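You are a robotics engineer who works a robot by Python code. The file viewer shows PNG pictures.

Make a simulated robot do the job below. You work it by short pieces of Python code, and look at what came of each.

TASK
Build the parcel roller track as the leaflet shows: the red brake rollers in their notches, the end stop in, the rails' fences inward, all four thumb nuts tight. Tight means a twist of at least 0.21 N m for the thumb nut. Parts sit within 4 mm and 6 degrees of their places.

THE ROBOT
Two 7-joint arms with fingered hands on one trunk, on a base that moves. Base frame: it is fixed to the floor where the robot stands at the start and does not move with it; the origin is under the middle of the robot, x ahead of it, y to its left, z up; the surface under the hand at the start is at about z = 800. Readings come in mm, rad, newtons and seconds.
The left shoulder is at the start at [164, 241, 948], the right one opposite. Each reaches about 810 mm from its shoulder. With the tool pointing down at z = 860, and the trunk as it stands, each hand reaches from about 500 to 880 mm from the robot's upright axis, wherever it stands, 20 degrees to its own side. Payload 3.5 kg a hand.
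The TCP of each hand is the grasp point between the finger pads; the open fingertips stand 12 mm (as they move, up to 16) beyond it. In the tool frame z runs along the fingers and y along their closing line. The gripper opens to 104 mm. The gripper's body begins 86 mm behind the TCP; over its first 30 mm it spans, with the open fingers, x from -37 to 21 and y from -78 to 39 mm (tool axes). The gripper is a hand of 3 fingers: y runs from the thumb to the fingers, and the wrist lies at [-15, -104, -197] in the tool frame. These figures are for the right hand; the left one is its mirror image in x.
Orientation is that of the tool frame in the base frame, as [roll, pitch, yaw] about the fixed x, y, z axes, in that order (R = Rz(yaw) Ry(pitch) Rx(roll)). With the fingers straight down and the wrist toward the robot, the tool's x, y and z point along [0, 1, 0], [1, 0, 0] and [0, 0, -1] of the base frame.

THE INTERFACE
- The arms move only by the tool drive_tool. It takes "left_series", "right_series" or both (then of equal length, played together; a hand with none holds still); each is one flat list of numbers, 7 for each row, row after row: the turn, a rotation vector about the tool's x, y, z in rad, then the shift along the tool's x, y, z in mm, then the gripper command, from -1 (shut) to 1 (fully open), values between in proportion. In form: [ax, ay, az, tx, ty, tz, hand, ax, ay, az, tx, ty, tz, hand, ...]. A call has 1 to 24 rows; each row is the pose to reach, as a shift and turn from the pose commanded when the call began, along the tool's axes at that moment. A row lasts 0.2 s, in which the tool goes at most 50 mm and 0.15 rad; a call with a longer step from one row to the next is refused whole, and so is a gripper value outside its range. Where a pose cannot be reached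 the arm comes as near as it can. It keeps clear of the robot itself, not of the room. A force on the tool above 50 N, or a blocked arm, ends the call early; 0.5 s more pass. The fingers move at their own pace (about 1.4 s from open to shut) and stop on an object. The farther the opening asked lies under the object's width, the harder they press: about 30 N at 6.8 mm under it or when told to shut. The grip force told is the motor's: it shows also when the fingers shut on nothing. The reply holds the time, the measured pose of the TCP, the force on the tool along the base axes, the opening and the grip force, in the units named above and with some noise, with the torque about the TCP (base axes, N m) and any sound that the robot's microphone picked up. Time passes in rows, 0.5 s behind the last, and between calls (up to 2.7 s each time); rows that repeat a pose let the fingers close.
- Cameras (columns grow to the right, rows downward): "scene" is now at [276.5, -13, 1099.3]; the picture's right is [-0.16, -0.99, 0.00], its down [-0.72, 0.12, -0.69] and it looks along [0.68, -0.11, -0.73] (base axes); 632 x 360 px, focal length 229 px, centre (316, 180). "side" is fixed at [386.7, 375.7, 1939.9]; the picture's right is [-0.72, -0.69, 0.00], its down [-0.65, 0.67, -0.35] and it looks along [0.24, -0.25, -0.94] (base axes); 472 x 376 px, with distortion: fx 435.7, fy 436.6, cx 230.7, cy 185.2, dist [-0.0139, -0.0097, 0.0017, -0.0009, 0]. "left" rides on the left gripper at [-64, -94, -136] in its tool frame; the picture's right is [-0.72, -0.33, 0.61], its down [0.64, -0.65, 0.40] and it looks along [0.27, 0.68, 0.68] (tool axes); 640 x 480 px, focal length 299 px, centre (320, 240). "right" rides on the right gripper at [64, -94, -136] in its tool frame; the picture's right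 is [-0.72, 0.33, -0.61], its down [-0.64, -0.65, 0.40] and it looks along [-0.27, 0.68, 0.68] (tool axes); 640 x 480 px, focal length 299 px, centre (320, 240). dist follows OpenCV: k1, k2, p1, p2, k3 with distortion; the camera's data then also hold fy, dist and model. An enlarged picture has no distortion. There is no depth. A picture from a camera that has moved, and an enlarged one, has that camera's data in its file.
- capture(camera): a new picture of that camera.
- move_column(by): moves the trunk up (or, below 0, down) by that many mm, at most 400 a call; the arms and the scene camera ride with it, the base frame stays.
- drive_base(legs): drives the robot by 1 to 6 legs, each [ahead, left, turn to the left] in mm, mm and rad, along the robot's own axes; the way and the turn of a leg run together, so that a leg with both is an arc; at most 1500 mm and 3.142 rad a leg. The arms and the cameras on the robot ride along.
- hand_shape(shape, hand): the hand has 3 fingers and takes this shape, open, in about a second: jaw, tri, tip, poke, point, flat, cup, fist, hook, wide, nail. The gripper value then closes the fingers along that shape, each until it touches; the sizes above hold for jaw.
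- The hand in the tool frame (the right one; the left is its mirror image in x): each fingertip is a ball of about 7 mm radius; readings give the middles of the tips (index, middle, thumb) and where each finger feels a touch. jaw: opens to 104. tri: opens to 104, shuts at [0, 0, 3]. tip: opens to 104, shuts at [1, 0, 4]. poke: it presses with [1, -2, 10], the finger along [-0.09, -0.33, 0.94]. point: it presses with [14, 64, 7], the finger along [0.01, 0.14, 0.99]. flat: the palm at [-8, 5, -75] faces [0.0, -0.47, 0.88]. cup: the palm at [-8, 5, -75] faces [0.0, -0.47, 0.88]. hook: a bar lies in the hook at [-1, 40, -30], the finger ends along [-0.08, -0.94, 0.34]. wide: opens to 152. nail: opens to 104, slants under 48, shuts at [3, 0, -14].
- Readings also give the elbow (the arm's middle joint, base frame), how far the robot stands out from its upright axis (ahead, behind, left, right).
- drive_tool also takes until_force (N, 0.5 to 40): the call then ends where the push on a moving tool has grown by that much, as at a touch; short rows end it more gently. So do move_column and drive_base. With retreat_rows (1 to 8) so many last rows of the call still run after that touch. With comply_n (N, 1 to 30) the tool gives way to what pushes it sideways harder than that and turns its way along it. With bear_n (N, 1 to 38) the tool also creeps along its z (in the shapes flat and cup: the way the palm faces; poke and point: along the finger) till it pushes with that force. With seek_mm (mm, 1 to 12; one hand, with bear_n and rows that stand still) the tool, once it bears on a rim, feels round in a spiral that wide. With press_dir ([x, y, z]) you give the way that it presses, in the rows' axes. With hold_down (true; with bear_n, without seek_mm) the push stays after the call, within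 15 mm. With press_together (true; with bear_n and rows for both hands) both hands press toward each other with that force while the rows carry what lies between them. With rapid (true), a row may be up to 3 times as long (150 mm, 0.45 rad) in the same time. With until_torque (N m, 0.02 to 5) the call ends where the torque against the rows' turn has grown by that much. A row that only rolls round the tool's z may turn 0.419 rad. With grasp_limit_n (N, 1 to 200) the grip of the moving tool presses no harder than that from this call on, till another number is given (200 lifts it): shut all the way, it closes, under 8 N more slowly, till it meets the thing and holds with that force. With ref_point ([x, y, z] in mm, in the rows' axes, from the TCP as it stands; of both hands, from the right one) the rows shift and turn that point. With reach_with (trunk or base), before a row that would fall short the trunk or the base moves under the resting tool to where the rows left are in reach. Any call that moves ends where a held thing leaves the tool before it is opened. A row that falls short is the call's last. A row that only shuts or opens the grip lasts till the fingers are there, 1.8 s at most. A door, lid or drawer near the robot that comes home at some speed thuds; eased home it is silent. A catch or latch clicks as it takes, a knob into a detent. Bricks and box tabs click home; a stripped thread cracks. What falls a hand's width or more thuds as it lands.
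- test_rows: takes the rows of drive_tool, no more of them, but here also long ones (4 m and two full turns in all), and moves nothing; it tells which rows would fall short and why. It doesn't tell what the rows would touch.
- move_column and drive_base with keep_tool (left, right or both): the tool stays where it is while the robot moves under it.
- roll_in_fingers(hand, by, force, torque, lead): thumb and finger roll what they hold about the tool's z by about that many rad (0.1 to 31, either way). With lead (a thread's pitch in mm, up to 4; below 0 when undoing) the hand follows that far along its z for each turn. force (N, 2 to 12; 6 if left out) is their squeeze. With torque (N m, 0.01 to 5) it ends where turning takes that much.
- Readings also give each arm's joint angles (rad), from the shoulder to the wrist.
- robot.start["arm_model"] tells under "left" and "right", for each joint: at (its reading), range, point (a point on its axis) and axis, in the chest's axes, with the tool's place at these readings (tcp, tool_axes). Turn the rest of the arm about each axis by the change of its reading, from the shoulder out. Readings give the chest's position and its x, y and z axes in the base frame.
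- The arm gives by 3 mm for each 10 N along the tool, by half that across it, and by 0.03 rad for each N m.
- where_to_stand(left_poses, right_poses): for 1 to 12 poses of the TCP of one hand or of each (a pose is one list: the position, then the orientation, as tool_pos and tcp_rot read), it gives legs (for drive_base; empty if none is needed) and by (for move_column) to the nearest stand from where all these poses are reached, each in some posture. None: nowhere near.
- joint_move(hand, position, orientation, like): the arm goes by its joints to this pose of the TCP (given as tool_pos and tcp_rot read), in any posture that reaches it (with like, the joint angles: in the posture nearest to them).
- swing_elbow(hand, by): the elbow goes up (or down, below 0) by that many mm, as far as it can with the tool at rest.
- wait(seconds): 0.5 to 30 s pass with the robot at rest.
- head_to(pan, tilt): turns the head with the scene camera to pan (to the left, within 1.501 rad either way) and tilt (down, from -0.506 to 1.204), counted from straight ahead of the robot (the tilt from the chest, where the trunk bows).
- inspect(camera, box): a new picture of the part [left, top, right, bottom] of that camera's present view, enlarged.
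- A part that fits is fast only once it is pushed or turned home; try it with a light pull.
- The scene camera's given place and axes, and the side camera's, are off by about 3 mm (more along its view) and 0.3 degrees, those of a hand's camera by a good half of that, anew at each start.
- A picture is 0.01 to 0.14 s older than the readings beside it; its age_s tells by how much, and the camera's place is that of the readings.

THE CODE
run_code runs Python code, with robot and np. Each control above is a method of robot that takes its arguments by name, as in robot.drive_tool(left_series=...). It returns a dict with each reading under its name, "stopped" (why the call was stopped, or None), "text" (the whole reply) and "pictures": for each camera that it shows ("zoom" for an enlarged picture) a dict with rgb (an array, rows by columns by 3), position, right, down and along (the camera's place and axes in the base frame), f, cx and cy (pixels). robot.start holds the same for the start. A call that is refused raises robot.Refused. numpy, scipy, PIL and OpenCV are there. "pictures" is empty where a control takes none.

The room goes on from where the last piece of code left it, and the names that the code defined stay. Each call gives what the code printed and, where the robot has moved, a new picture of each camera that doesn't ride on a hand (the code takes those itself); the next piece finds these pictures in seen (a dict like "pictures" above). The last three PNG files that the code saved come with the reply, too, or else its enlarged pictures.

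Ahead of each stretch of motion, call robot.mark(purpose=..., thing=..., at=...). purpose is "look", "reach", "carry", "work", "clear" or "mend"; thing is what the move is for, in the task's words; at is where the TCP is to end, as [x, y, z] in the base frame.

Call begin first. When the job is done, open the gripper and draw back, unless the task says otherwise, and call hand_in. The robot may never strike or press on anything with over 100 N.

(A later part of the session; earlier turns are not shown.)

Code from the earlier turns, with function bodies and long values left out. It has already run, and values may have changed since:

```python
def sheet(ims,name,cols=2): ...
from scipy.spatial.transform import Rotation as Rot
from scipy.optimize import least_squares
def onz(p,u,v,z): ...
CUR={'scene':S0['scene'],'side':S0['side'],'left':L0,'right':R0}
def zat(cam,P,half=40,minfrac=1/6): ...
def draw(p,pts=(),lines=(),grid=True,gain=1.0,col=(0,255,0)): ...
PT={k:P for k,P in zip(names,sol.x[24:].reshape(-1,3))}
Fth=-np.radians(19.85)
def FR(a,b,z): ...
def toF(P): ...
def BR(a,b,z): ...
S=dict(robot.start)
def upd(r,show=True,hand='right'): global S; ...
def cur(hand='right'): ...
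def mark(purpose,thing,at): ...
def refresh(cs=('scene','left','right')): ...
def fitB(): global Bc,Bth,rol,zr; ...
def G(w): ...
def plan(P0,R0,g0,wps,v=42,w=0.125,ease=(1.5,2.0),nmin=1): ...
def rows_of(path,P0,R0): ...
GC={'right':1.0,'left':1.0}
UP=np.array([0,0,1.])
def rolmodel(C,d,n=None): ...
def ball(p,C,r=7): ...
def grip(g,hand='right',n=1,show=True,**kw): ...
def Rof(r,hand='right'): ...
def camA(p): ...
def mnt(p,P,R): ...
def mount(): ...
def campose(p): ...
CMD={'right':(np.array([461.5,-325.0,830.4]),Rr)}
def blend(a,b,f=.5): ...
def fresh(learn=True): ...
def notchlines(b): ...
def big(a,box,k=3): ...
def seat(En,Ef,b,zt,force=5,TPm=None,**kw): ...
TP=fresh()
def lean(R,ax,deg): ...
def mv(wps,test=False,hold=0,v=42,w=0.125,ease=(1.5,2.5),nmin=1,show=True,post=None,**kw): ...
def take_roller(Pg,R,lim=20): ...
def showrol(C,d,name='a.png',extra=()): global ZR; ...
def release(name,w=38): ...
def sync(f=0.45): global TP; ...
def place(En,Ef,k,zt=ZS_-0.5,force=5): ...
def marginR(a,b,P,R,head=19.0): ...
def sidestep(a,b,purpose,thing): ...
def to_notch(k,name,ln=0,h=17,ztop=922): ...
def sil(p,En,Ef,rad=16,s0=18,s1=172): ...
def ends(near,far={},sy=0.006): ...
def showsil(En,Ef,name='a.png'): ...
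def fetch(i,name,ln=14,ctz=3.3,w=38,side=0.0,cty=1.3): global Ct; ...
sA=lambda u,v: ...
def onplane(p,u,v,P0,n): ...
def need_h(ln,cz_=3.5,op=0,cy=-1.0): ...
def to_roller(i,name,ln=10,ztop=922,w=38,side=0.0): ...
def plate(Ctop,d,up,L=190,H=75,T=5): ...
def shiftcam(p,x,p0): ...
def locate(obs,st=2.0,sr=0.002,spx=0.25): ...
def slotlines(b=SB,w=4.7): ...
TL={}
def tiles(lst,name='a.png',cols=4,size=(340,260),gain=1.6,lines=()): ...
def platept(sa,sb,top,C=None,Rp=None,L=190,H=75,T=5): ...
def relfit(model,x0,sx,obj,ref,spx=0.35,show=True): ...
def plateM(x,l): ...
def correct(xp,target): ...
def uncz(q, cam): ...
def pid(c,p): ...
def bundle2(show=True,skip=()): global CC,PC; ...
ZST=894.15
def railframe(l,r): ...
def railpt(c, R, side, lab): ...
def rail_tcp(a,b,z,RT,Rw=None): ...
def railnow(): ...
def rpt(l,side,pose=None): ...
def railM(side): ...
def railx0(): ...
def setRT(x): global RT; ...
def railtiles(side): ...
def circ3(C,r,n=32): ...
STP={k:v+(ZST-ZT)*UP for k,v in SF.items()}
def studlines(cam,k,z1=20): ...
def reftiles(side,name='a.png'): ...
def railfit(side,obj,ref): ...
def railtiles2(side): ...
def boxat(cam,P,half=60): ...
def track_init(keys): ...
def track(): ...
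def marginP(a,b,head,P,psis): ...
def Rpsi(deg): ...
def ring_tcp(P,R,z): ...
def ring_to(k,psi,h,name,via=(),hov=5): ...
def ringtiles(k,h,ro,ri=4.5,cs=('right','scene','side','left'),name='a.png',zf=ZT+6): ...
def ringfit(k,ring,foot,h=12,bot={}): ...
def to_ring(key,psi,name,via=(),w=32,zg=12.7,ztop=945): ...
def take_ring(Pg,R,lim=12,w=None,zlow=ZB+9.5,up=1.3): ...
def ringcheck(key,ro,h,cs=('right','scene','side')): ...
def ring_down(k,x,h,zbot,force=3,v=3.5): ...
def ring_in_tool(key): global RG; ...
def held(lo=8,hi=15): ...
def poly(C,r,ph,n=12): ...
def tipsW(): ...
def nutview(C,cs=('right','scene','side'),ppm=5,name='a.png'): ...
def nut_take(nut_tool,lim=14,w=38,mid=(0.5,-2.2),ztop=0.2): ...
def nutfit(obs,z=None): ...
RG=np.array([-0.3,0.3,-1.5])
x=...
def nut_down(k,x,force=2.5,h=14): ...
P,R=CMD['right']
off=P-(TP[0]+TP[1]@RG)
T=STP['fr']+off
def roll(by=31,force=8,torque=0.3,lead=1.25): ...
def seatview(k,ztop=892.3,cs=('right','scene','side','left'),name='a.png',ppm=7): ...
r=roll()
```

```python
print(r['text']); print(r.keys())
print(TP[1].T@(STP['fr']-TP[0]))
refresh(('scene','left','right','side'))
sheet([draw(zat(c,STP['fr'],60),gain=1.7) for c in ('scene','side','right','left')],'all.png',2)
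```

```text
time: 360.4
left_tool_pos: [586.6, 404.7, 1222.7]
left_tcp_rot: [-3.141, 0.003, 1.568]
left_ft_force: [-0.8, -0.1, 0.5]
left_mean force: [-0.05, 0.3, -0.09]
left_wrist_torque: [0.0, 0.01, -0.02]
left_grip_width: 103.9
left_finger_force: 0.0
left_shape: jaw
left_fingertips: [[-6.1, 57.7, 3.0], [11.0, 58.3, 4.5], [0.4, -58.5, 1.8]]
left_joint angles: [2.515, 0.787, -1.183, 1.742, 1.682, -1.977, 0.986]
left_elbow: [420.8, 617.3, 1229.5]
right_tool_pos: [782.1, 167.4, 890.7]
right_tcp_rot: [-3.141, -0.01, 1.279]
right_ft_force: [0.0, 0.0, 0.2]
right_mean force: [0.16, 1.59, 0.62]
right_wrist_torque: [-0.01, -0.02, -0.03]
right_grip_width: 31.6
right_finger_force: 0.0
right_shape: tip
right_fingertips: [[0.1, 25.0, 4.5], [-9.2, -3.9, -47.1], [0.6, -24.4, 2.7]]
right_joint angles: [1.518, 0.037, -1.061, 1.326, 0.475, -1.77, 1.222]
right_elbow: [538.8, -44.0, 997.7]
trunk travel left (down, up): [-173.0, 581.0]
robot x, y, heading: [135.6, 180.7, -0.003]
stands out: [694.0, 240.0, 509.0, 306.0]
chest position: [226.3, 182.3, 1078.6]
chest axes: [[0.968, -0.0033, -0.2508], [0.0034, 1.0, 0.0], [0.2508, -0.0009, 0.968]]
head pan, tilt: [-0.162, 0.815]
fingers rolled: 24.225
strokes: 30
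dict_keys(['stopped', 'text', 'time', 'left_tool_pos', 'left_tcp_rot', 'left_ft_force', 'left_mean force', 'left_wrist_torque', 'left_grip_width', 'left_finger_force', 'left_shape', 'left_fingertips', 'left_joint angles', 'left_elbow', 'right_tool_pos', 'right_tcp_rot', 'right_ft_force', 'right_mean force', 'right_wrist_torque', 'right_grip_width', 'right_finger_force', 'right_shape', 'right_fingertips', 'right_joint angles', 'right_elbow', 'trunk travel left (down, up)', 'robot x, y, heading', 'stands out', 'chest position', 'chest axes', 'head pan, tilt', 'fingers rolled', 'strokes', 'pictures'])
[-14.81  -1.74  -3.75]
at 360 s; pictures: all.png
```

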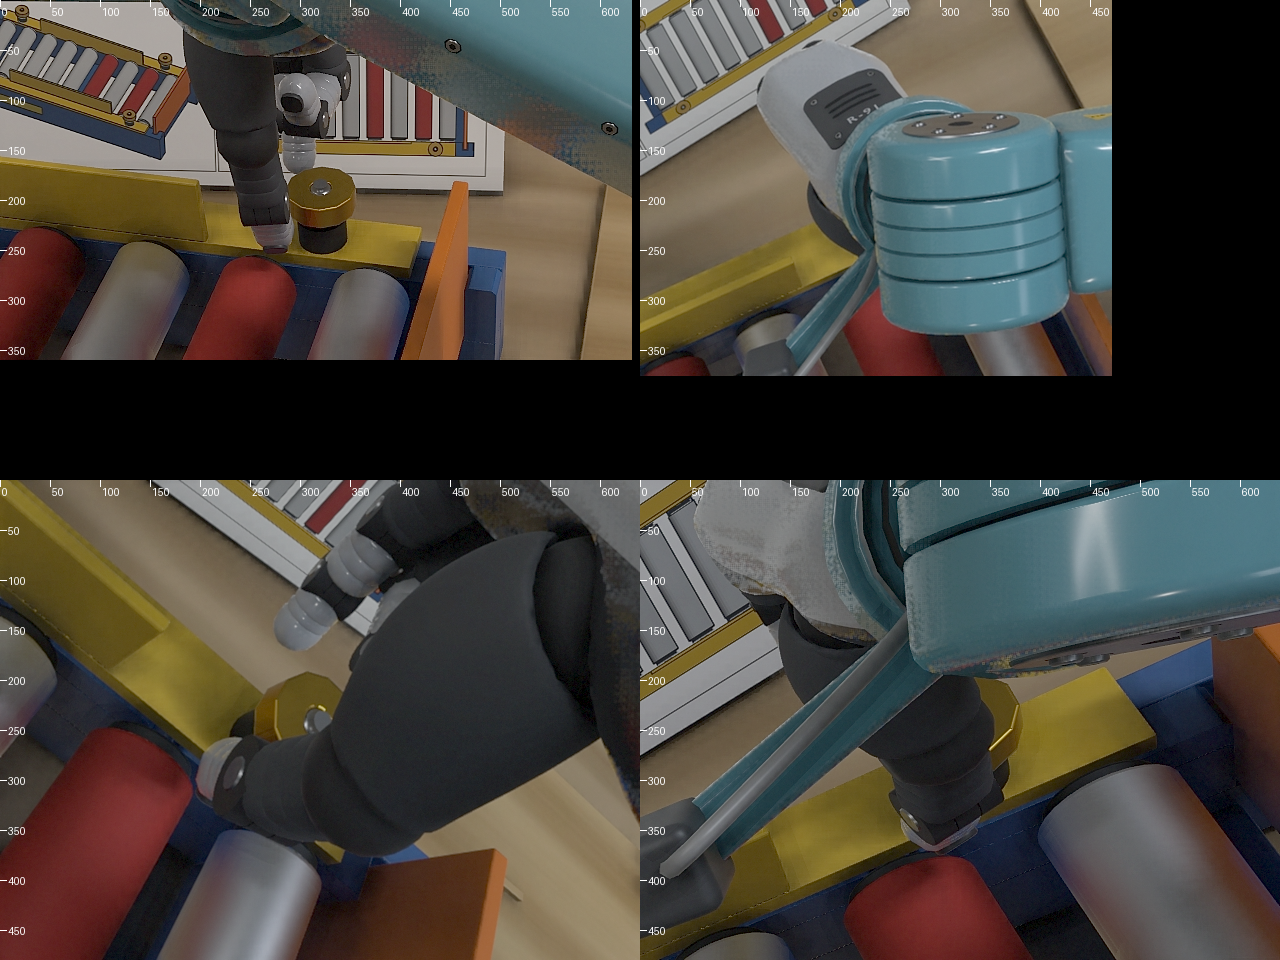

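```python
AM=robot.start['arm_model']['right']
print([ (j['range']) for j in (AM['joints'] if 'joints' in AM else AM.values()) if isinstance(j,dict)])
P0,R0=CMD['right']
for psi in (-10,-5,0,3,8,15,20,30,45,60,75):
    T=STP['fr'].copy(); T[2]=891
    rows=rows_of([(T,Rpsi(psi),GC['right'])],P0,R0)
    print(psi,robot.test_rows(right_series=rows)['text'][:300])
print(np.degrees(np.arctan2(R0[1,1],R0[0,1])-Fth))
```

```text
[]
-10 every row is in reach
right fingertips at the last pose, as now bent (base frame): [[796.0, 141.0, 887.0], [768.0, 147.0, 939.0], [755.0, 164.0, 888.0]]
-5 every row is in reach
right fingertips at the last pose, as now bent (base frame): [[797.0, 142.0, 887.0], [768.0, 146.0, 939.0], [754.0, 163.0, 888.0]]
0 every row is in reach
right fingertips at the last pose, as now bent (base frame): [[798.0, 144.0, 887.0], [769.0, 145.0, 939.0], [753.0, 161.0, 888.0]]
3 every row is in reach
right fingertips at the last pose, as now bent (base frame): [[799.0, 145.0, 887.0], [769.0, 145.0, 939.0], [753.0, 160.0, 888.0]]
8 every row is in reach
right fingertips at the last pose, as now bent (base frame): [[799.0, 148.0, 887.0], [770.0, 144.0, 939.0], [752.0, 157.0, 888.0]]
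15 every row is in reach
right fingertips at the last pose, as now bent (base frame): [[800.0, 150.0, 887.0], [771.0, 144.0, 939.0], [752.0, 155.0, 888.0]]
20 every row is in reach
right fingertips at the last pose, as now bent (base frame): [[800.0, 153.0, 887.0], [772.0, 143.0, 939.0], [752.0, 152.0, 888.0]]
30 every row is in reach
right fingertips at the last pose, as now bent (base frame): [[799.0, 157.0, 887.0], [773.0, 143.0, 939.0], [752.0, 148.0, 888.0]]
45 every row is in reach
right fingertips at the last pose, as now bent (base frame): [[797.0, 163.0, 887.0], [776.0, 143.0, 939.0], [754.0, 142.0, 888.0]]
60 every row is in reach
right fingertips at the last pose, as now bent (base frame): [[794.0, 168.0, 887.0], [778.0, 143.0, 939.0], [757.0, 137.0, 888.0]]
75 every row is in reach
right fingertips at the last pose, as now bent (base frame): [[789.0, 172.0, 887.0], [781.0, 144.0, 939.0], [762.0, 133.0, 888.0]]
3.1257001583702055
at 360 s; pictures: scene, side
```

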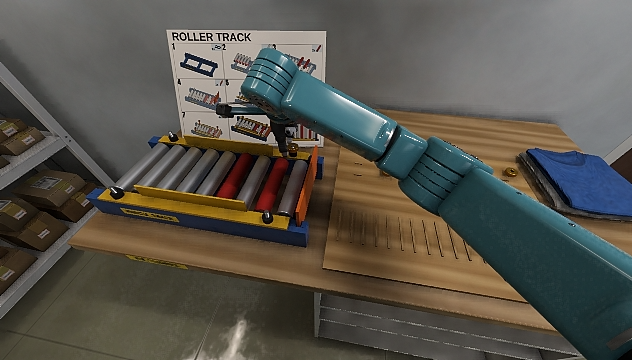

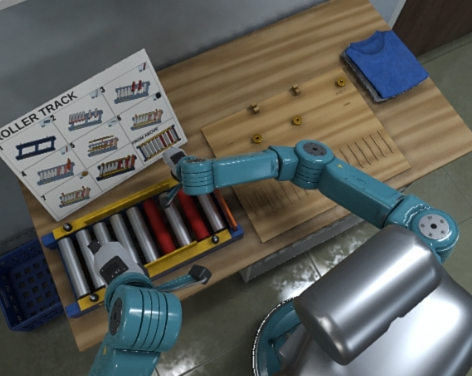

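```python
print(AM)
C=STP['fr'].copy(); C[2]=892.3
tiles([('s',c,C-4*UP,12) for c in ('scene','right','left')],'a.png',lines=[circ3(C,13.8),circ3(STP['fr'],3.1),circ3(C-14*UP,9.5)],size=(440,440),cols=3,gain=2.3)
```

```text
{'at': [2.59286, 0.62553, -1.07373, 2.01586, 1.75563, -2.0101, 1.42297], 'range': [[-1.15192, 2.96706], [-0.40143, 2.56563], [-2.56563, 2.56563], [0.03491, 2.51327], [-2.86234, 2.86234], [-2.00713, 2.00713], [-3.00197, 3.00197]], 'point': [[20.0, -173.5, 0.0], [20.0, -240.5, 0.0], [58.3, -293.5, 62.6], [143.6, -396.6, 228.4], [125.5, -323.2, 283.6], [67.4, -153.8, 344.8], [115.4, -153.8, 318.0]], 'axis': [[0.0, -1.0, 0.0], [0.8532, 0.0, -0.5216], [0.4228, -0.5855, 0.6917], [-0.8956, -0.3866, 0.2203], [-0.307, 0.8952, 0.323], [0.4812, -0.1469, 0.8642], [0.8737, 0.0001, -0.4865]], 'slides': [False, False, False, False, False, False, False], 'tcp': [242.7, -138.7, 206.7], 'tool_axes': [[-0.0003, 1.0, -0.0003], [0.9143, 0.0004, 0.405], [0.405, -0.0002, -0.9143]]}
at 360 s; pictures: a.png
```

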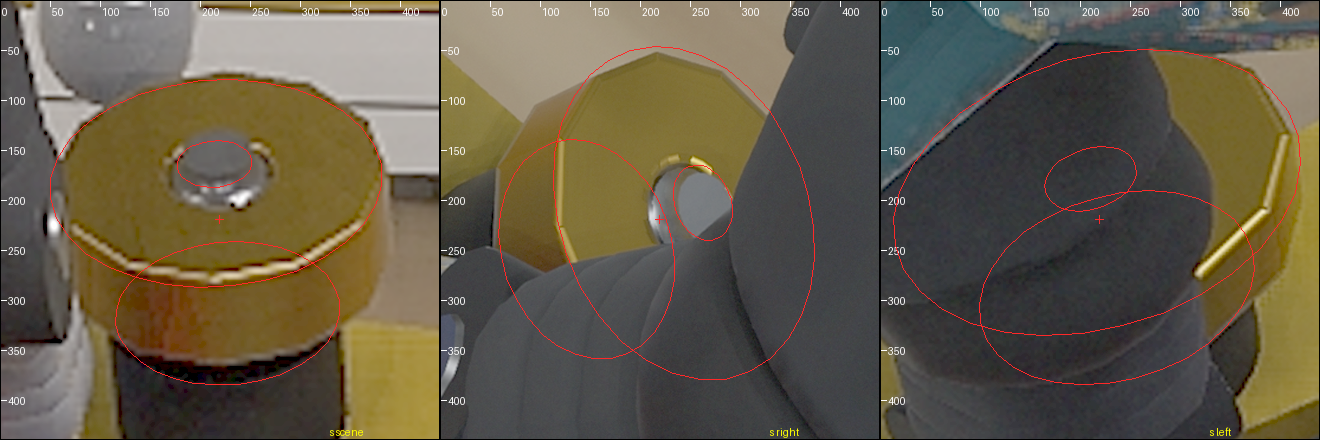

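```python
def flats(key,cam,pts,z,c=None):
    q=TL[key,cam]; P=np.array([onz(q,u+.5,v+.5,z) for u,v in pts])[:,:2]
    def rf(x):
        d=P-x[:2]; a=np.arctan2(d[:,1],d[:,0]); da=(a-x[2]+np.pi/12)%(np.pi/6)-np.pi/12
        return np.r_[np.linalg.norm(d,axis=1)-13.6,da*13.6]
    c0=q['P'][:2]; best=min((least_squares(rf,np.r_[c0,a0]) for a0 in np.radians([0,10,20])),key=lambda s:s.cost)
    psi=(np.degrees(best.x[2]-Fth)+15)%30
    print(cam,'centre',best.x[:2],'psi of flats',psi,'rms',np.sqrt(np.mean(best.fun**2))); return best.x[:2],psi
flats('s','scene',[(213,281),(127,268),(72,226),(300,267),(360,225)],892.7)
flats('s','right',[(217,53),(281,69),(153,76),(120,139),(121,225)],892.7)
print(STP['fr'],TP[0],campose(CUR['right'])[0])
```

```text
scene centre [776.21 152.87] psi of flats 26.016097900764052 rms 0.21477398835355044
right centre [775.57 153.51] psi of flats 27.699765912582222 rms 0.17120292657774328
[776.06 153.36 894.15] [781.99 167.08 890.54] [781.67 166.12 890.07]
at 360 s; pictures: none, as the robot has not moved
```

```python
R=Rpsi(27); T=STP['fr']-R@np.array([0.2,0.2,0]); T[2]=891.8
mark('mend','thumb nut',T)
P0=CMD['right'][0]
r=mv([dict(P=P0+(T-P0)*.2,R=Rpsi(7),g=G(42),r=1),dict(P=T,R=R)],v=8,w=.11)
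print(S['right_fingertips']); sync(); refresh(('scene','left')); seatview('fr',892.7)
print(TP[1].T@(STP['fr']-TP[0]))
```

```text
t 362.0 stop: None | pos [775.4, 152.7, 891.4] rot [3.139, 0.001, 1.696] F [0.0, 0.9, -0.2] T [0.01, -0.01, 0.03] w 39.5 gf 0.0
  n 6 err [-0.49 -0.44 -0.4 ] mrad [-0.67 -2.7   0.07] elbow [533.2, -94.5, 987.2] q [1.478, 0.197, -1.019, 1.491, 0.632, -1.59, 0.86]
[[-0.1, 27.9, 4.1], [-9.2, -3.9, -47.1], [-0.4, -28.6, 2.7]]
  reading [775.4 152.7 891.4] cam [775.85 153.7  892.69] drot [-0.65  1.74  0.14]
[ 0.16  0.31 -2.24]
at 362 s; pictures: scene, side, a.png
```

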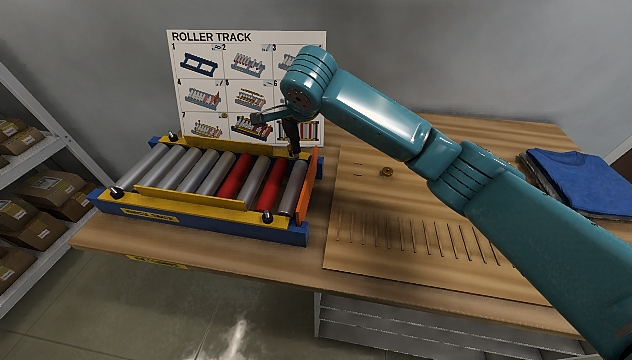

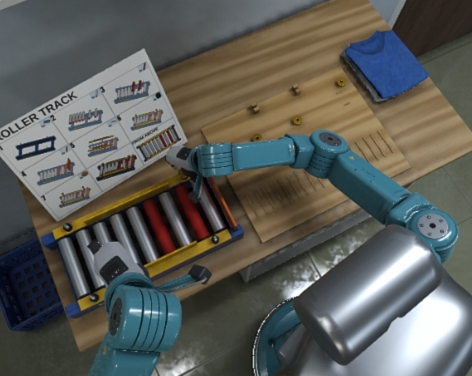

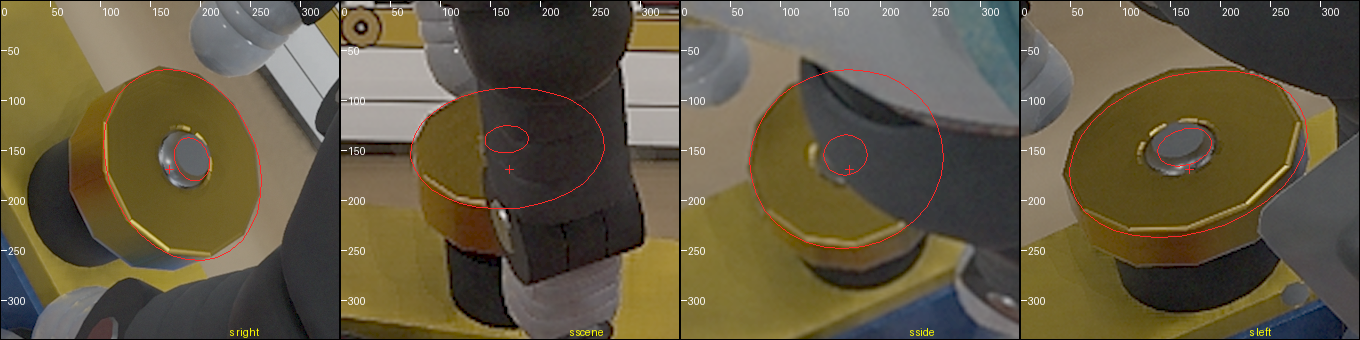

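```python
mark('work','thumb nut',cur()[0])
r=grip(-1,grasp_limit_n=30); print(S.get('right_touch'))
def twist(ang,torque=0.3,step=0.06,hold=0):
    n=int(np.ceil(abs(ang)/step)); rows=[]
    for i in range(1,n+1): rows+=[0,0,ang*i/n,0,0,ang*i/n*1.25/(2*np.pi),-1]
    rows+=rows[-7:]*hold
    t=robot.test_rows(right_series=rows)['text']; assert t.startswith('every row is in reach'),t
    P0,R0=cur()
    r=upd(robot.drive_tool(right_series=rows,until_torque=torque)); GC['right']=-1
    known=('time','left_','right_','trunk','robot x','stands out','chest','head pan','right joints','left joints')
    for line in r['text'].split('\n'):
        if line.strip() and (not line.startswith(known) or 'mean' in line and 'right' in line): print('  >>',line)
    P,R=cur(); print('  turned',Rot.from_matrix(R0.T@R).as_rotvec(),'tips',S['right_fingertips'],r.get('right_touch'))
    if r['stopped'] is None:
        Pc,Rc=CMD['right']; CMD['right']=(Pc+Rc[:,2]*ang*1.25/(2*np.pi),Rc@Rot.from_rotvec([0,0,ang]).as_matrix())
    else: CMD['right']=(CMD['right'][0],R)
    sync(); refresh(('scene','left')); return r
r=twist(0.75); seatview('fr',892.7)
```

```text
t 363.5 stop: None | pos [775.4, 152.7, 891.7] rot [3.139, 0.001, 1.694] F [-0.4, -1.1, 0.5] T [0.03, 0.0, 0.05] w 20.1 gf 30.6
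  tips [[-0.3, 17.5, 3.7], [-9.8, -3.4, -52.6], [0.2, -16.8, 2.7]]
[[0.1, 15.1, 3.6], None, [0.2, -12.1, 3.3]]
t 367.6 stop: stopped in row 11 (right hand): the torque grew by the amount asked; the commanded pose is now the measured one | pos [775.5, 152.6, 891.7] rot [3.138, -0.002, 1.162] F [-0.1, -1.7, -0.5] T [0.0, -0.05, 0.3] w 19.8 gf 30.0
  >> stopped in row 11 (right hand): the torque grew by the amount asked; the commanded pose is now the measured one
  turned [-0.    0.    0.53] tips [[1.7, 17.6, 4.3], [-7.6, -2.3, -59.4], [-1.5, -16.3, 3.0]] [[0.8, 14.0, 3.8], None, [-0.4, -13.5, 2.9]]
  reading [775.5 152.6 891.7] cam [775.91 151.77 891.7 ] drot [-1.16  0.45 -0.73]
at 368 s; pictures: scene, side, a.png
```

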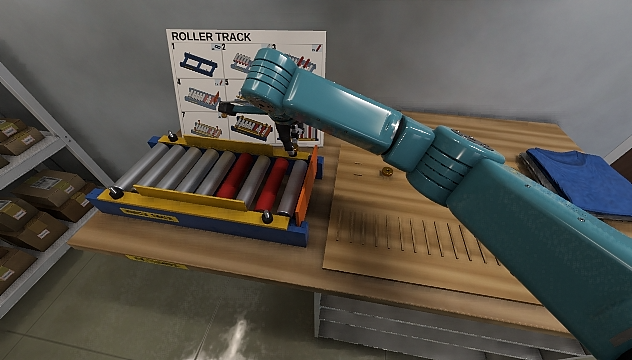

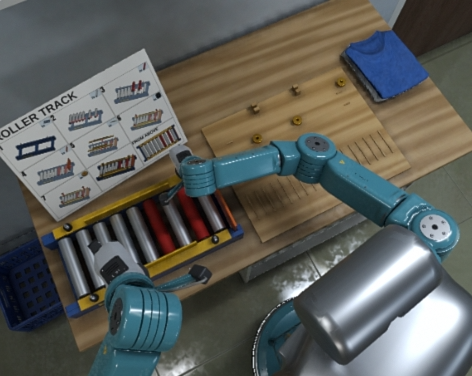

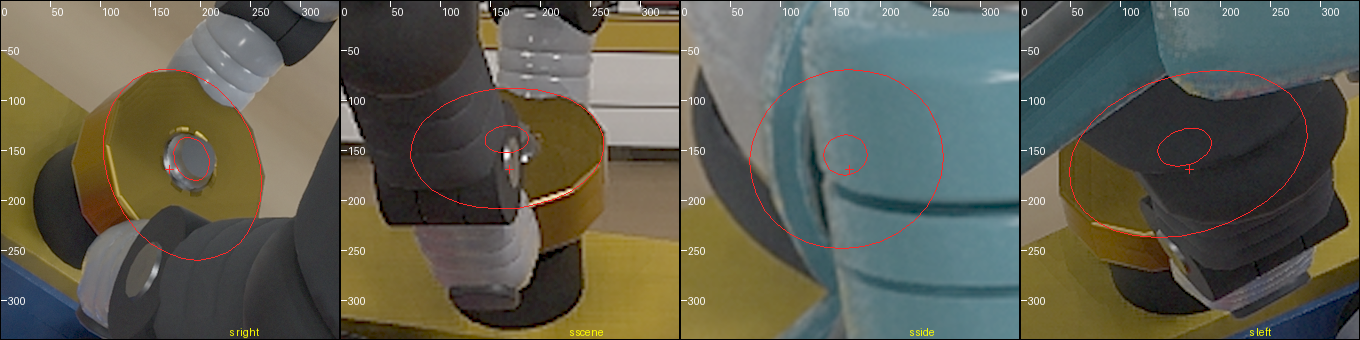

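```python
_,ps4=flats('n4','right',[(162,42),(137,81),(126,148),(135,210),(162,263),(201,291),(273,182),(266,116),(240,64)],822.7)
_,ps2=flats('n2','right',[(128,80),(93,115),(87,167),(110,218),(159,255),(216,265),(302,160)],822.7)
_,ps1=flats('n1','right',[(79,90),(71,132),(98,180),(154,223),(220,249),(282,249),(327,191)],822.7)
def near(ps,t): return ps+30*round((t-ps)/30)
def to_nut(key,psi,via=(),test=False):
    R=Rpsi(psi); Pg=PT[key]-R@np.array([0.2,0,0]); Pg[2]=822.3; P0=CMD['right'][0]
    if not test: mark('reach','thumb nut',Pg)
    wp=[dict(P=[P0[0],P0[1],945],r=25,s=.7)] if P0[2]<937 else []
    r=mv(wp+[dict(v) for v in via]+[dict(P=np.array([Pg[0],Pg[1],935]),R=R,g=G(42),r=50),dict(P=Pg+14*UP,s=.6)],test=test)
    if test: return
    print(S['right_fingertips']); sync(); refresh(('scene',)); nutview(PT[key]); 
    cp=campose(CUR['right']); print('nut in tool by cam',cp[1].T@(PT[key]-cp[0]),'by blend',TP[1].T@(PT[key]-TP[0]))
print(near(ps4,30)); to_nut('nut4',near(ps4,30),test=True)
```

```text
right centre [ 672.59 -395.85] psi of flats 25.946392046972885 rms 0.30876436822083647
right centre [ 682.28 -204.96] psi of flats 25.540591965437642 rms 0.13981424321469269
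right centre [726.35 -81.34] psi of flats 29.38602536063385 rms 0.12148685780087845
25.946392046972885
21 rows: every row is in reach
right fingertips at the last pose, as now bent (base frame): [[684.0, -394.0, 831.0], [665.0, -406.0, 894.0], [650.0, -400.0, 832.0]]
at 368 s; pictures: scene, side
```

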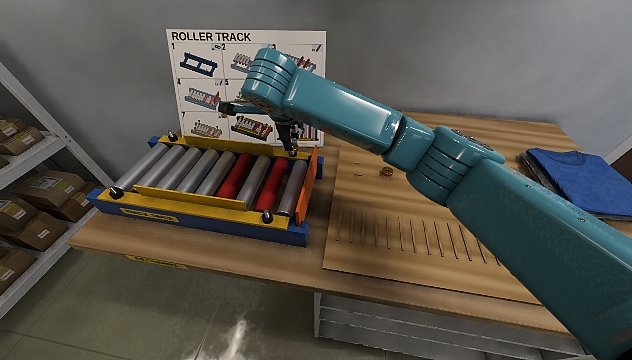

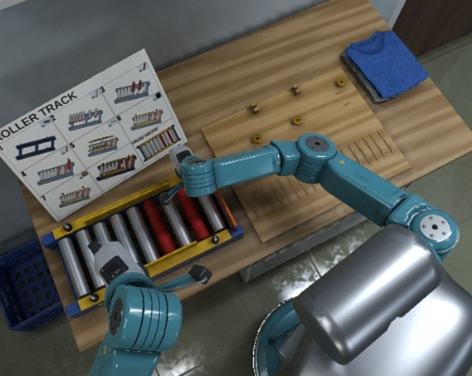

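```python
release('thumb nut',42)
to_nut('nut4',26)
```

```text
t 368.9 stop: None | pos [775.7, 153.0, 891.6] rot [3.141, -0.002, 1.153] F [-0.4, 0.0, -0.4] T [-0.01, 0.01, 0.0] w 41.4 gf 0.2
  tips [[1.2, 28.1, 3.9], [-7.6, -3.7, -48.6], [0.5, -29.3, 2.7]]
t 373.6 stop: None | pos [667.6, -396.8, 834.7] rot [-3.139, -0.002, 1.664] F [-0.1, 0.0, 1.1] T [0.03, 0.0, 0.0] w 41.7 gf 0.0
  n 21 err [-6.36  2.26 -1.6 ] mrad [  1.73   2.78 -14.47] elbow [294.3, -356.2, 1059.6] q [1.265, 1.489, -1.098, 1.367, 1.728, -0.855, -0.304]
[[0.6, 28.0, 4.3], [-9.5, -4.7, -47.0], [0.5, -29.3, 2.7]]
  reading [ 667.6 -396.8  834.7] cam [ 668.64 -396.87  834.8 ] drot [-0.17 -1.53  1.84]
nut in tool by cam [-2.51  5.11 12.13] by blend [-1.07  2.52 12.94]
at 374 s; pictures: scene, side, a.png
```

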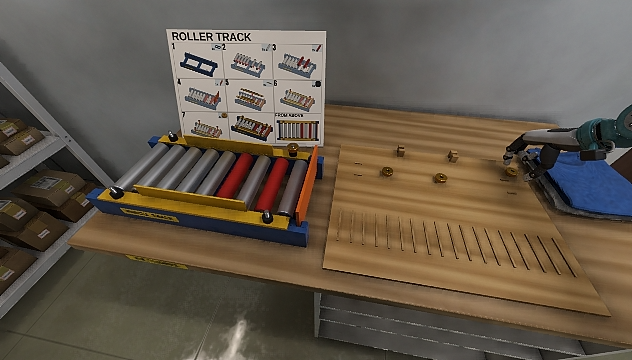

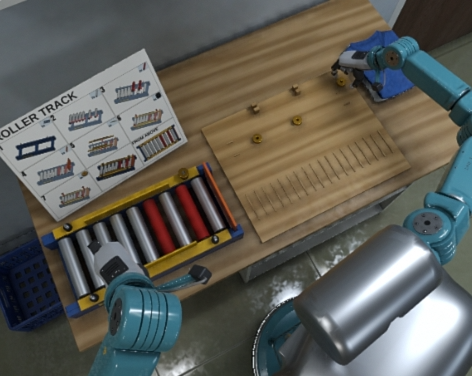

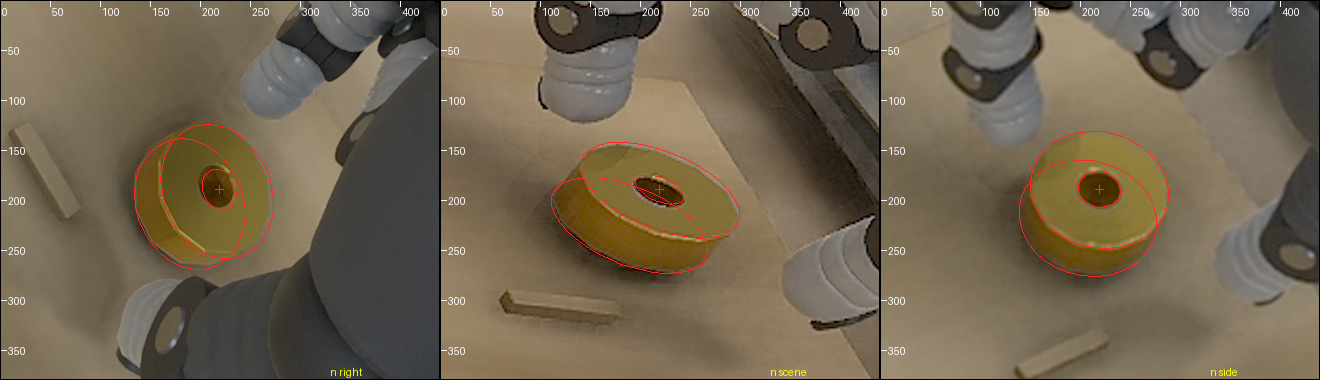

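```python
CMD['right']=blend(cur(),campose(CUR['right']),.5)
def nut_take(nut_tool,psi=None,lim=14,w=38,mid=(0.2,-0.2),ztop=0.6):
    """nut_tool: top middle of the nut in the tool now"""
    P,R=CMD['right']; d=np.array(nut_tool,float)-[mid[0],mid[1],-ztop]; T=P+R@d; R2=R if psi is None else Rpsi(psi)
    r=mv([dict(P=P+R@(d*[.9,.9,.35]),R=R2,r=2),dict(P=T,g=G(w))],v=5,ease=(.5,1.5),until_force=2.5)
    if r['stopped'] is not None: print('touch'); return
    grip(-1,grasp_limit_n=lim)
    if S['right_finger_force']<0.6*lim: grip(-1,n=2)
    print('  tips',S['right_fingertips'],S.get('right_touch'))
    sync(); refresh(('scene',))
nut_take([-2.5,5.5,12.2],26)
nutview(PT['nut4'],ppm=6)
```

```text
t 375.0 stop: None | pos [672.7, -398.0, 822.6] rot [3.142, -0.002, 1.675] F [-0.2, 0.0, 0.3] T [-0.02, -0.01, -0.02] w 37.6 gf 0.0
  n 5 err [-1.32  0.97  0.67] mrad [ 1.95  0.62 -3.48] elbow [303.9, -356.5, 1051.3] q [1.251, 1.459, -1.1, 1.323, 1.744, -0.841, -0.344]
t 376.6 stop: None | pos [672.6, -398.1, 822.5] rot [-3.14, -0.002, 1.675] F [-0.7, 0.1, 0.6] T [0.0, -0.02, 0.04] w 23.1 gf 14.5
  tips [[1.6, 17.2, 4.3], [-9.0, -2.7, -51.7], [-0.2, -19.7, 3.0]]
  tips [[1.6, 17.2, 4.3], [-9.0, -2.7, -51.7], [-0.2, -19.7, 3.0]] [[1.3, 13.4, 3.1], None, [0.2, -15.1, 3.4]]
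  reading [ 672.6 -398.1  822.5] cam [ 672.92 -398.92  823.9 ] drot [-0.01 -1.63 -0.99]
at 377 s; pictures: scene, side, a.png
```

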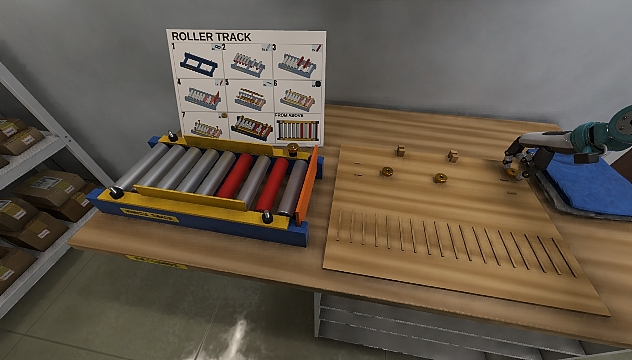

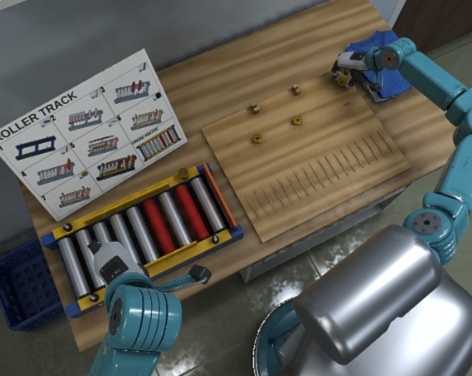

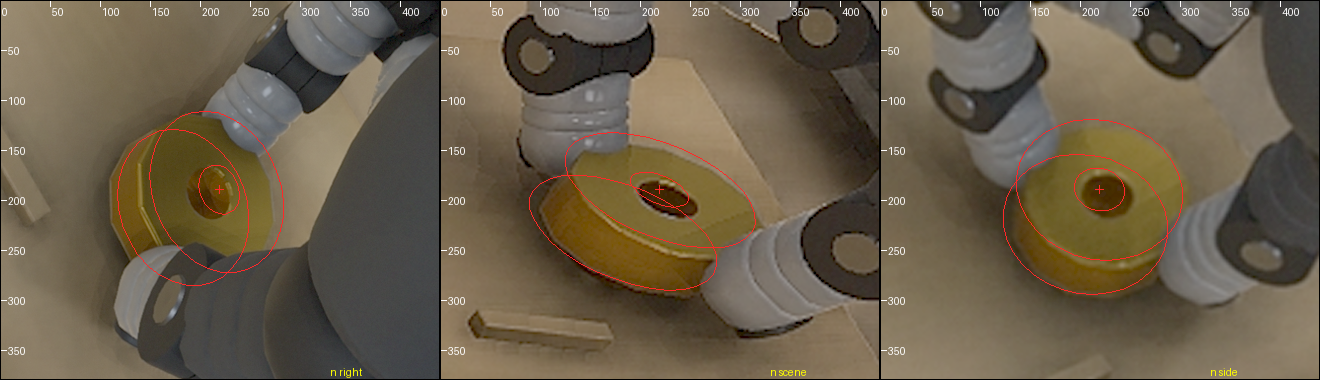

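```python
cp=campose(CUR['right']); x=nutfit({'right':(210,193),'scene':(227,199),'side':(227,195)}); print(x, TP[1].T@(x-TP[0]))
RG=np.array([0.9,-1.1,0.0])
def nut_to(k,psi,via=(),hov=5,v=45):
    R=Rpsi(psi); T=STP[k]+(14+hov)*UP-R@RG; P0=CMD['right'][0]
    mark('carry','thumb nut',T)
    wp=[dict(P=[P0[0],P0[1],945],r=45,s=.7)] if P0[2]<935 else []
    wp+=[dict(v) for v in via]+[dict(P=np.array([T[0],T[1],950]),R=R,r=22),dict(P=T,s=.4)]
    r=mv(wp,v=v); print('  tips',S['right_fingertips'],r.get('right_touch'))
    if np.linalg.norm(cur()[0]-T)>2.5: sync(.9)
    else: sync(.6)
    refresh(('scene','left'))
nut_to('nr',30,via=[dict(P=BR(170,120,950),r=120)],v=47)
ringtiles('nr',9,13.8,4.2,zf=878.3)
P0,R0=CMD['right']
for psi in (-20,-5,57):
    T=STP['nr'].copy(); T[2]=893
    print(psi,robot.test_rows(right_series=rows_of([(T,Rpsi(psi),GC['right'])],P0,R0))['text'][:200].split('\n')[0])
```

```text
[ 672.05 -398.68  822.63] [ 0.23 -1.38 -0.13]
t 381.1 stop: None | pos [594.7, 216.8, 910.8] rot [3.138, -0.004, 1.749] F [0.3, -0.7, -1.2] T [-0.01, -0.03, 0.04] w 22.2 gf 13.8
  n 20 err [-2.55 -0.8  -2.35] mrad [ 4.57 -2.83  0.7 ] elbow [546.1, -90.7, 1094.7] q [1.887, 0.201, -1.504, 2.065, 1.012, -1.669, 1.639]
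  tips [[1.6, 17.2, 4.3], [-8.4, -2.1, -58.9], [0.5, -19.5, 2.8]] [[1.3, 13.3, 3.7], None, [1.3, -13.7, 3.0]]
  reading [594.7 216.8 910.8] cam [593.52 216.76 912.23] drot [-1.74 -0.68 -0.32]
ring top - stud top [-2.41 -1.65 17.53]
-20 every row is in reach
-5 every row is in reach
57 every row is in reach
at 381 s; pictures: scene, side, a.png
```

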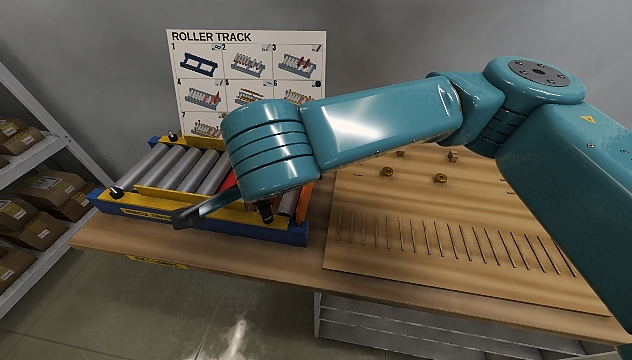

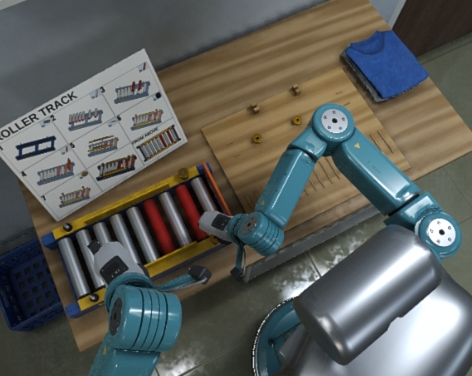

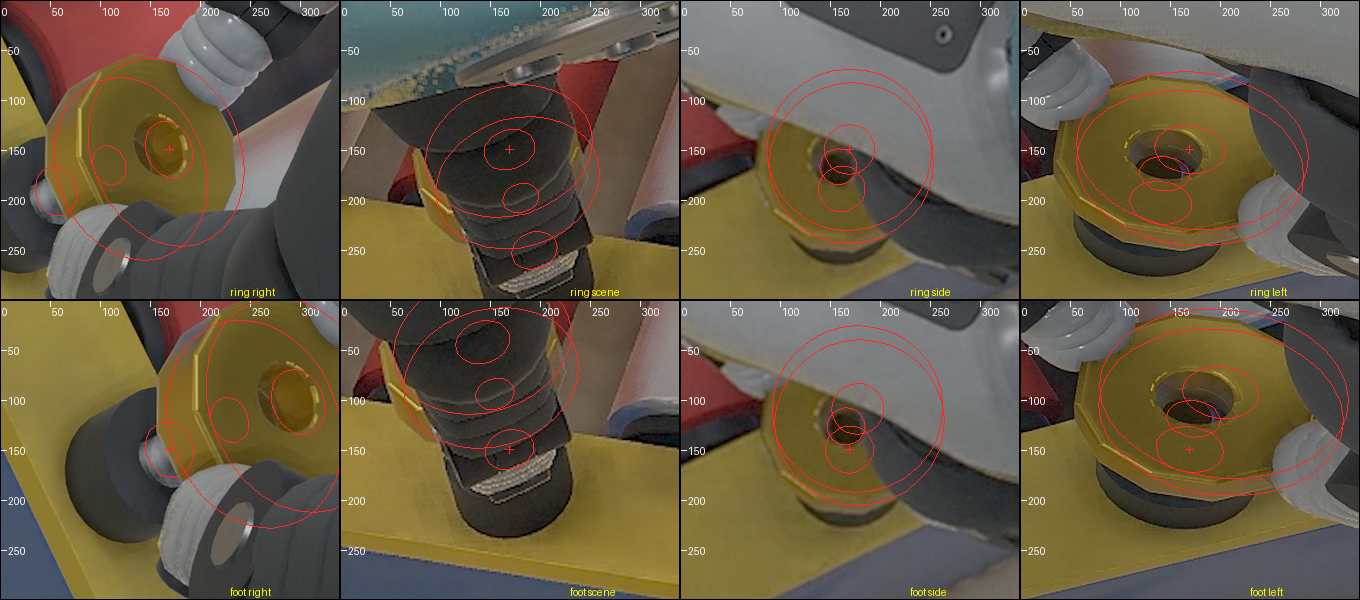

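```python
def nuttiles(k,C=None,cs=('right','scene','side','left'),name='a.png'):
    P,R=TP; C=P+R@RG if C is None else C; foot=STP[k].copy(); foot[2]=878.3
    L=[circ3(C,13.6),circ3(C,4.4),circ3(foot,9.8),circ3(foot-12*UP,9.8),circ3(foot,4)]
    lst=[('ring',c,C,7 if c=='right' else 6) for c in cs]+[('foot',c,foot,7 if c=='right' else 6) for c in cs]
    tiles(lst,name,lines=L,gain=2.0,cols=len(cs),size=(340,300))
    print('nut top - stud top',toF(C)-toF(STP[k]))
nuttiles('nr')
```

```text
nut top - stud top [-2.41 -1.65 17.53]
at 381 s; pictures: a.png
```

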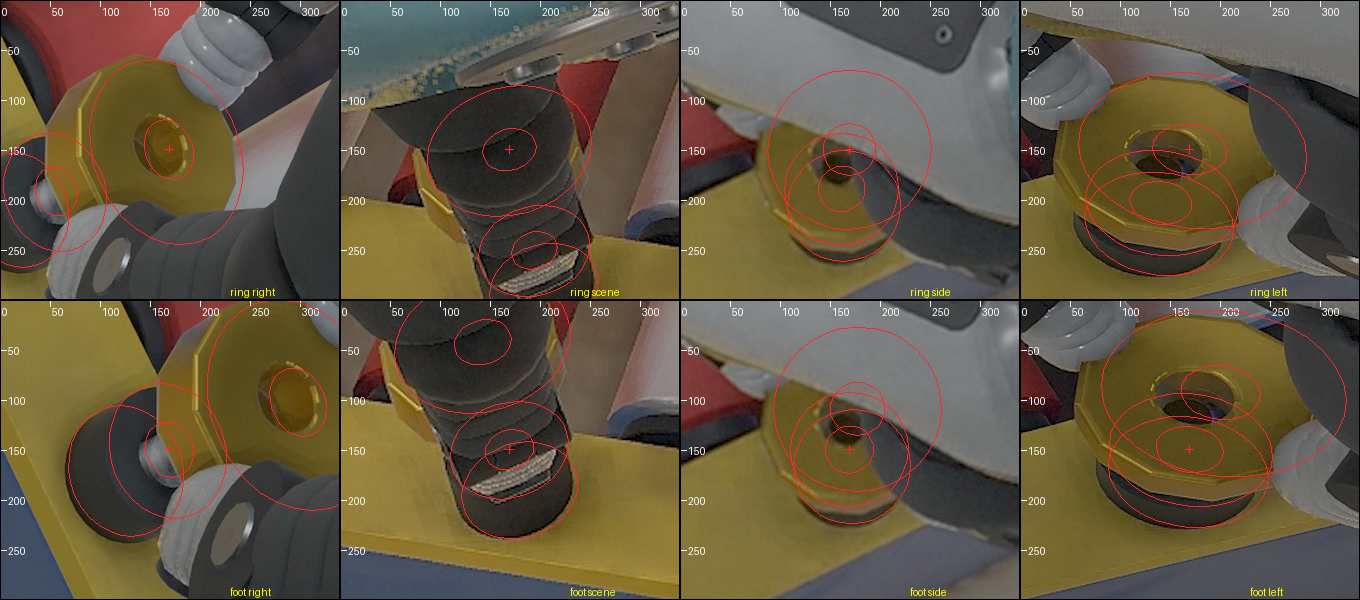

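```python
x=ringfit('nr',ring={'right':(161,146),'left':(146,153),'side':(158,159),'scene':(161,156)},foot={'right':(166,155),'left':(169,151),'scene':(168,149),'side':(168,150)})
```

```text
res {'ringri': [-0.4, -0.1], 'ringle': [0.5, 0.2], 'ringsi': [-0.2, -0.5], 'ringsc': [-0.0, -0.4], 'footri': [0.4, 0.1], 'footle': [-0.5, -0.2], 'footsc': [0.0, 0.4], 'footsi': [0.2, 0.4]}
x [-97.1997, -160.5974, 909.3679] sd [0.431, 0.2444, 0.9531]
{'left': [-0.4, -0.4, -0.2], 'right': [1.1, 0.4, -0.6], 'scene': [0.1, -0.2, 0.4], 'side': [0.2, -0.3, 0.1]}
ring top - stud top [-1.5   0.3  15.22]
at 381 s; pictures: none, as the robot has not moved
```

```python
def nut_down(k,x,force=2.5):
    P,R=CMD['right']; off=P-FR(*x); h=x[2]-ZST
    a=STP[k]+min(h-.3,16.5)*UP+off; b=STP[k]+6*UP+off; c=STP[k]-1.5*UP+off
    r=mv([dict(P=a,r=.3,s=.6),dict(P=b),dict(P=c,s=.5)],v=3,ease=(.5,.5),until_force=force)
    if r['stopped'] is not None: CMD['right']=(np.r_[a[:2],CMD['right'][0][2]],R)
    sync(); refresh(('scene','left')); print('nut top over stud top',(TP[0]-off)[2]-ZST,S['right_fingertips'],r.get('right_touch')); return r
r=nut_down('nr',x)
seatview('nr',897.4)
```

```text
t 383.6 stop: stopped in row 10 (right hand): the force on the tool changed by as much as was asked; the commanded pose now lies on the row's line, as far along as the tool got | pos [595.8, 216.1, 897.5] rot [3.139, -0.004, 1.749] F [0.0, 0.8, -1.8] T [-0.05, -0.03, 0.02] w 22.2 gf 14.2
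  n 10 err [0.07 0.03 2.54] mrad [1.06 1.01 0.22] elbow [545.4, -92.1, 1085.3] q [1.861, 0.206, -1.527, 2.066, 0.977, -1.656, 1.642]
  >> stopped in row 10 (right hand): the force on the tool changed by as much as was asked; the commanded pose now lies on the row's line, as far along as the tool got
  reading [595.8 216.1 897.5] cam [597.52 216.18 899.43] drot [ 0.05 -3.47  0.65]
nut top over stud top 1.4738683774750143 [[1.6, 17.2, 4.3], [-8.4, -2.1, -58.9], [0.1, -19.1, 3.1]] [[0.7, 12.3, 3.7], None, [0.7, -14.1, 2.6]]
at 384 s; pictures: scene, side, a.png
```

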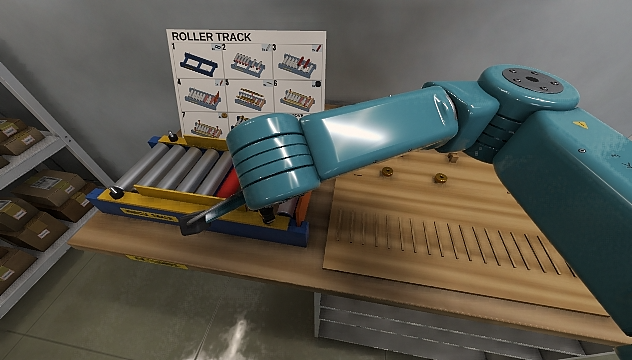

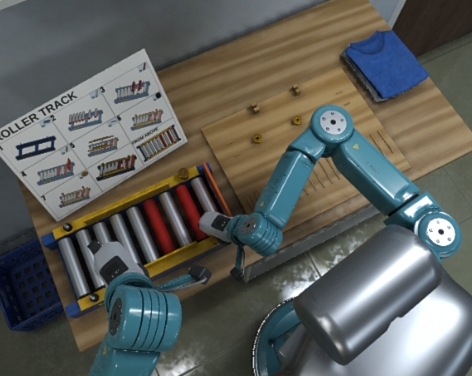

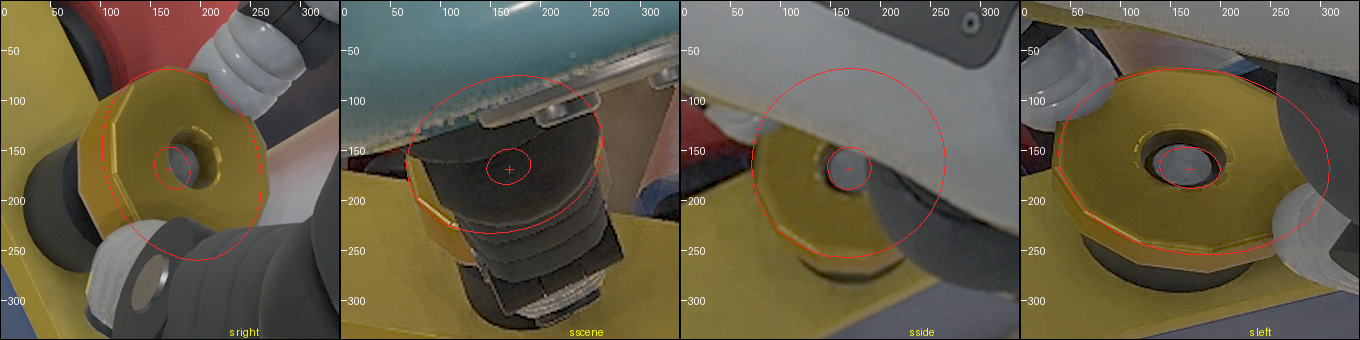

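```python
def where(k):
    P,R=TP; print('stud in tool',R.T@(STP[k]-P),'psi',np.degrees(np.arctan2(R[1,1],R[0,1])-Fth),'elbow',S['right_elbow'],'q',S['right_joint angles'])
where('nr')
r=roll(by=8); where('nr'); seatview('nr',897.4-8*1.25/6.283)
```

```text
stud in tool [2.17 0.24 3.79] psi 30.04172995974551 elbow [545.4, -92.1, 1085.3] q [1.861, 0.206, -1.527, 2.066, 0.977, -1.656, 1.642]
t 406.0 stop: None | pos [594.8, 215.6, 897.9] rot [3.139, 0.003, 1.749] F [0.8, -0.6, -0.7] T [0.03, -0.02, 0.0] w 31.3 gf 0.0
  >> fingers rolled: 7.959
  >> strokes: 11
  tips [[6.1, 21.2, 3.7], [-8.9, -3.7, -51.9], [-6.0, -21.8, 2.8]] [[0.7, 12.3, 3.7], None, [0.7, -14.1, 2.6]]
  reading [594.8 215.6 897.9] cam [596.35 216.44 896.9 ] drot [-1.45 -0.2   0.63]
stud in tool [2.3  1.24 3.5 ] psi 30.050150079965693 elbow [548.3, -92.2, 1087.5] q [1.861, 0.204, -1.531, 2.065, 0.977, -1.66, 1.641]
at 406 s; pictures: scene, side, a.png
```

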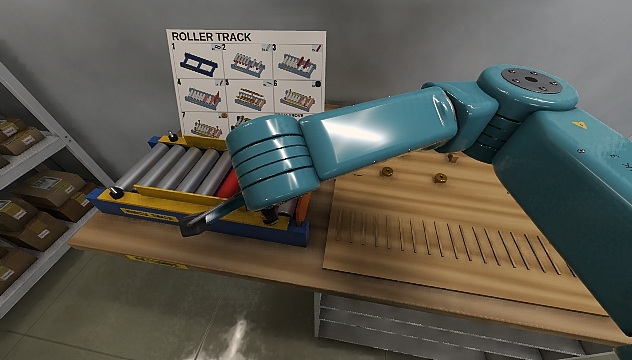

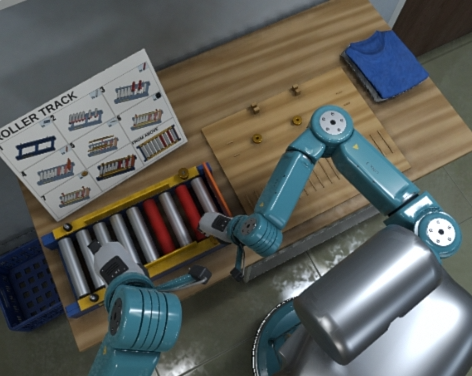

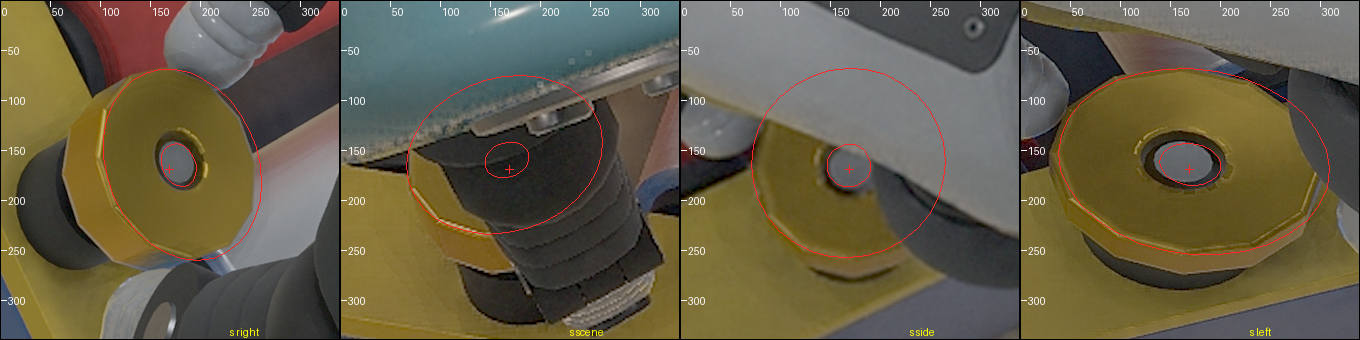

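```python
r=roll(by=20,torque=0.08); where('nr'); seatview('nr',892.7)
```

```text
t 440.4 stop: the twist at the wrist rose to the torque asked for | pos [595.2, 216.3, 894.7] rot [3.139, 0.003, 1.749] F [0.4, -0.1, -0.7] T [-0.02, 0.0, 0.05] w 31.9 gf 0.0
  >> fingers rolled: 12.008
  >> strokes: 16
  >> stopped: the twist at the wrist rose to the torque asked for
  tips [[0.2, 23.5, 3.9], [-8.1, -4.2, -48.2], [0.9, -22.7, 2.6]] [[0.7, 12.3, 3.7], None, [0.7, -14.1, 2.6]]
  reading [595.2 216.3 894.7] cam [596.19 214.75 894.75] drot [-1.4  -0.57  0.75]
stud in tool [2.24 0.97 0.56] psi 30.051861207351223 elbow [545.4, -92.1, 1084.8] q [1.855, 0.204, -1.536, 2.066, 0.97, -1.658, 1.642]
at 440 s; pictures: scene, side, a.png
```

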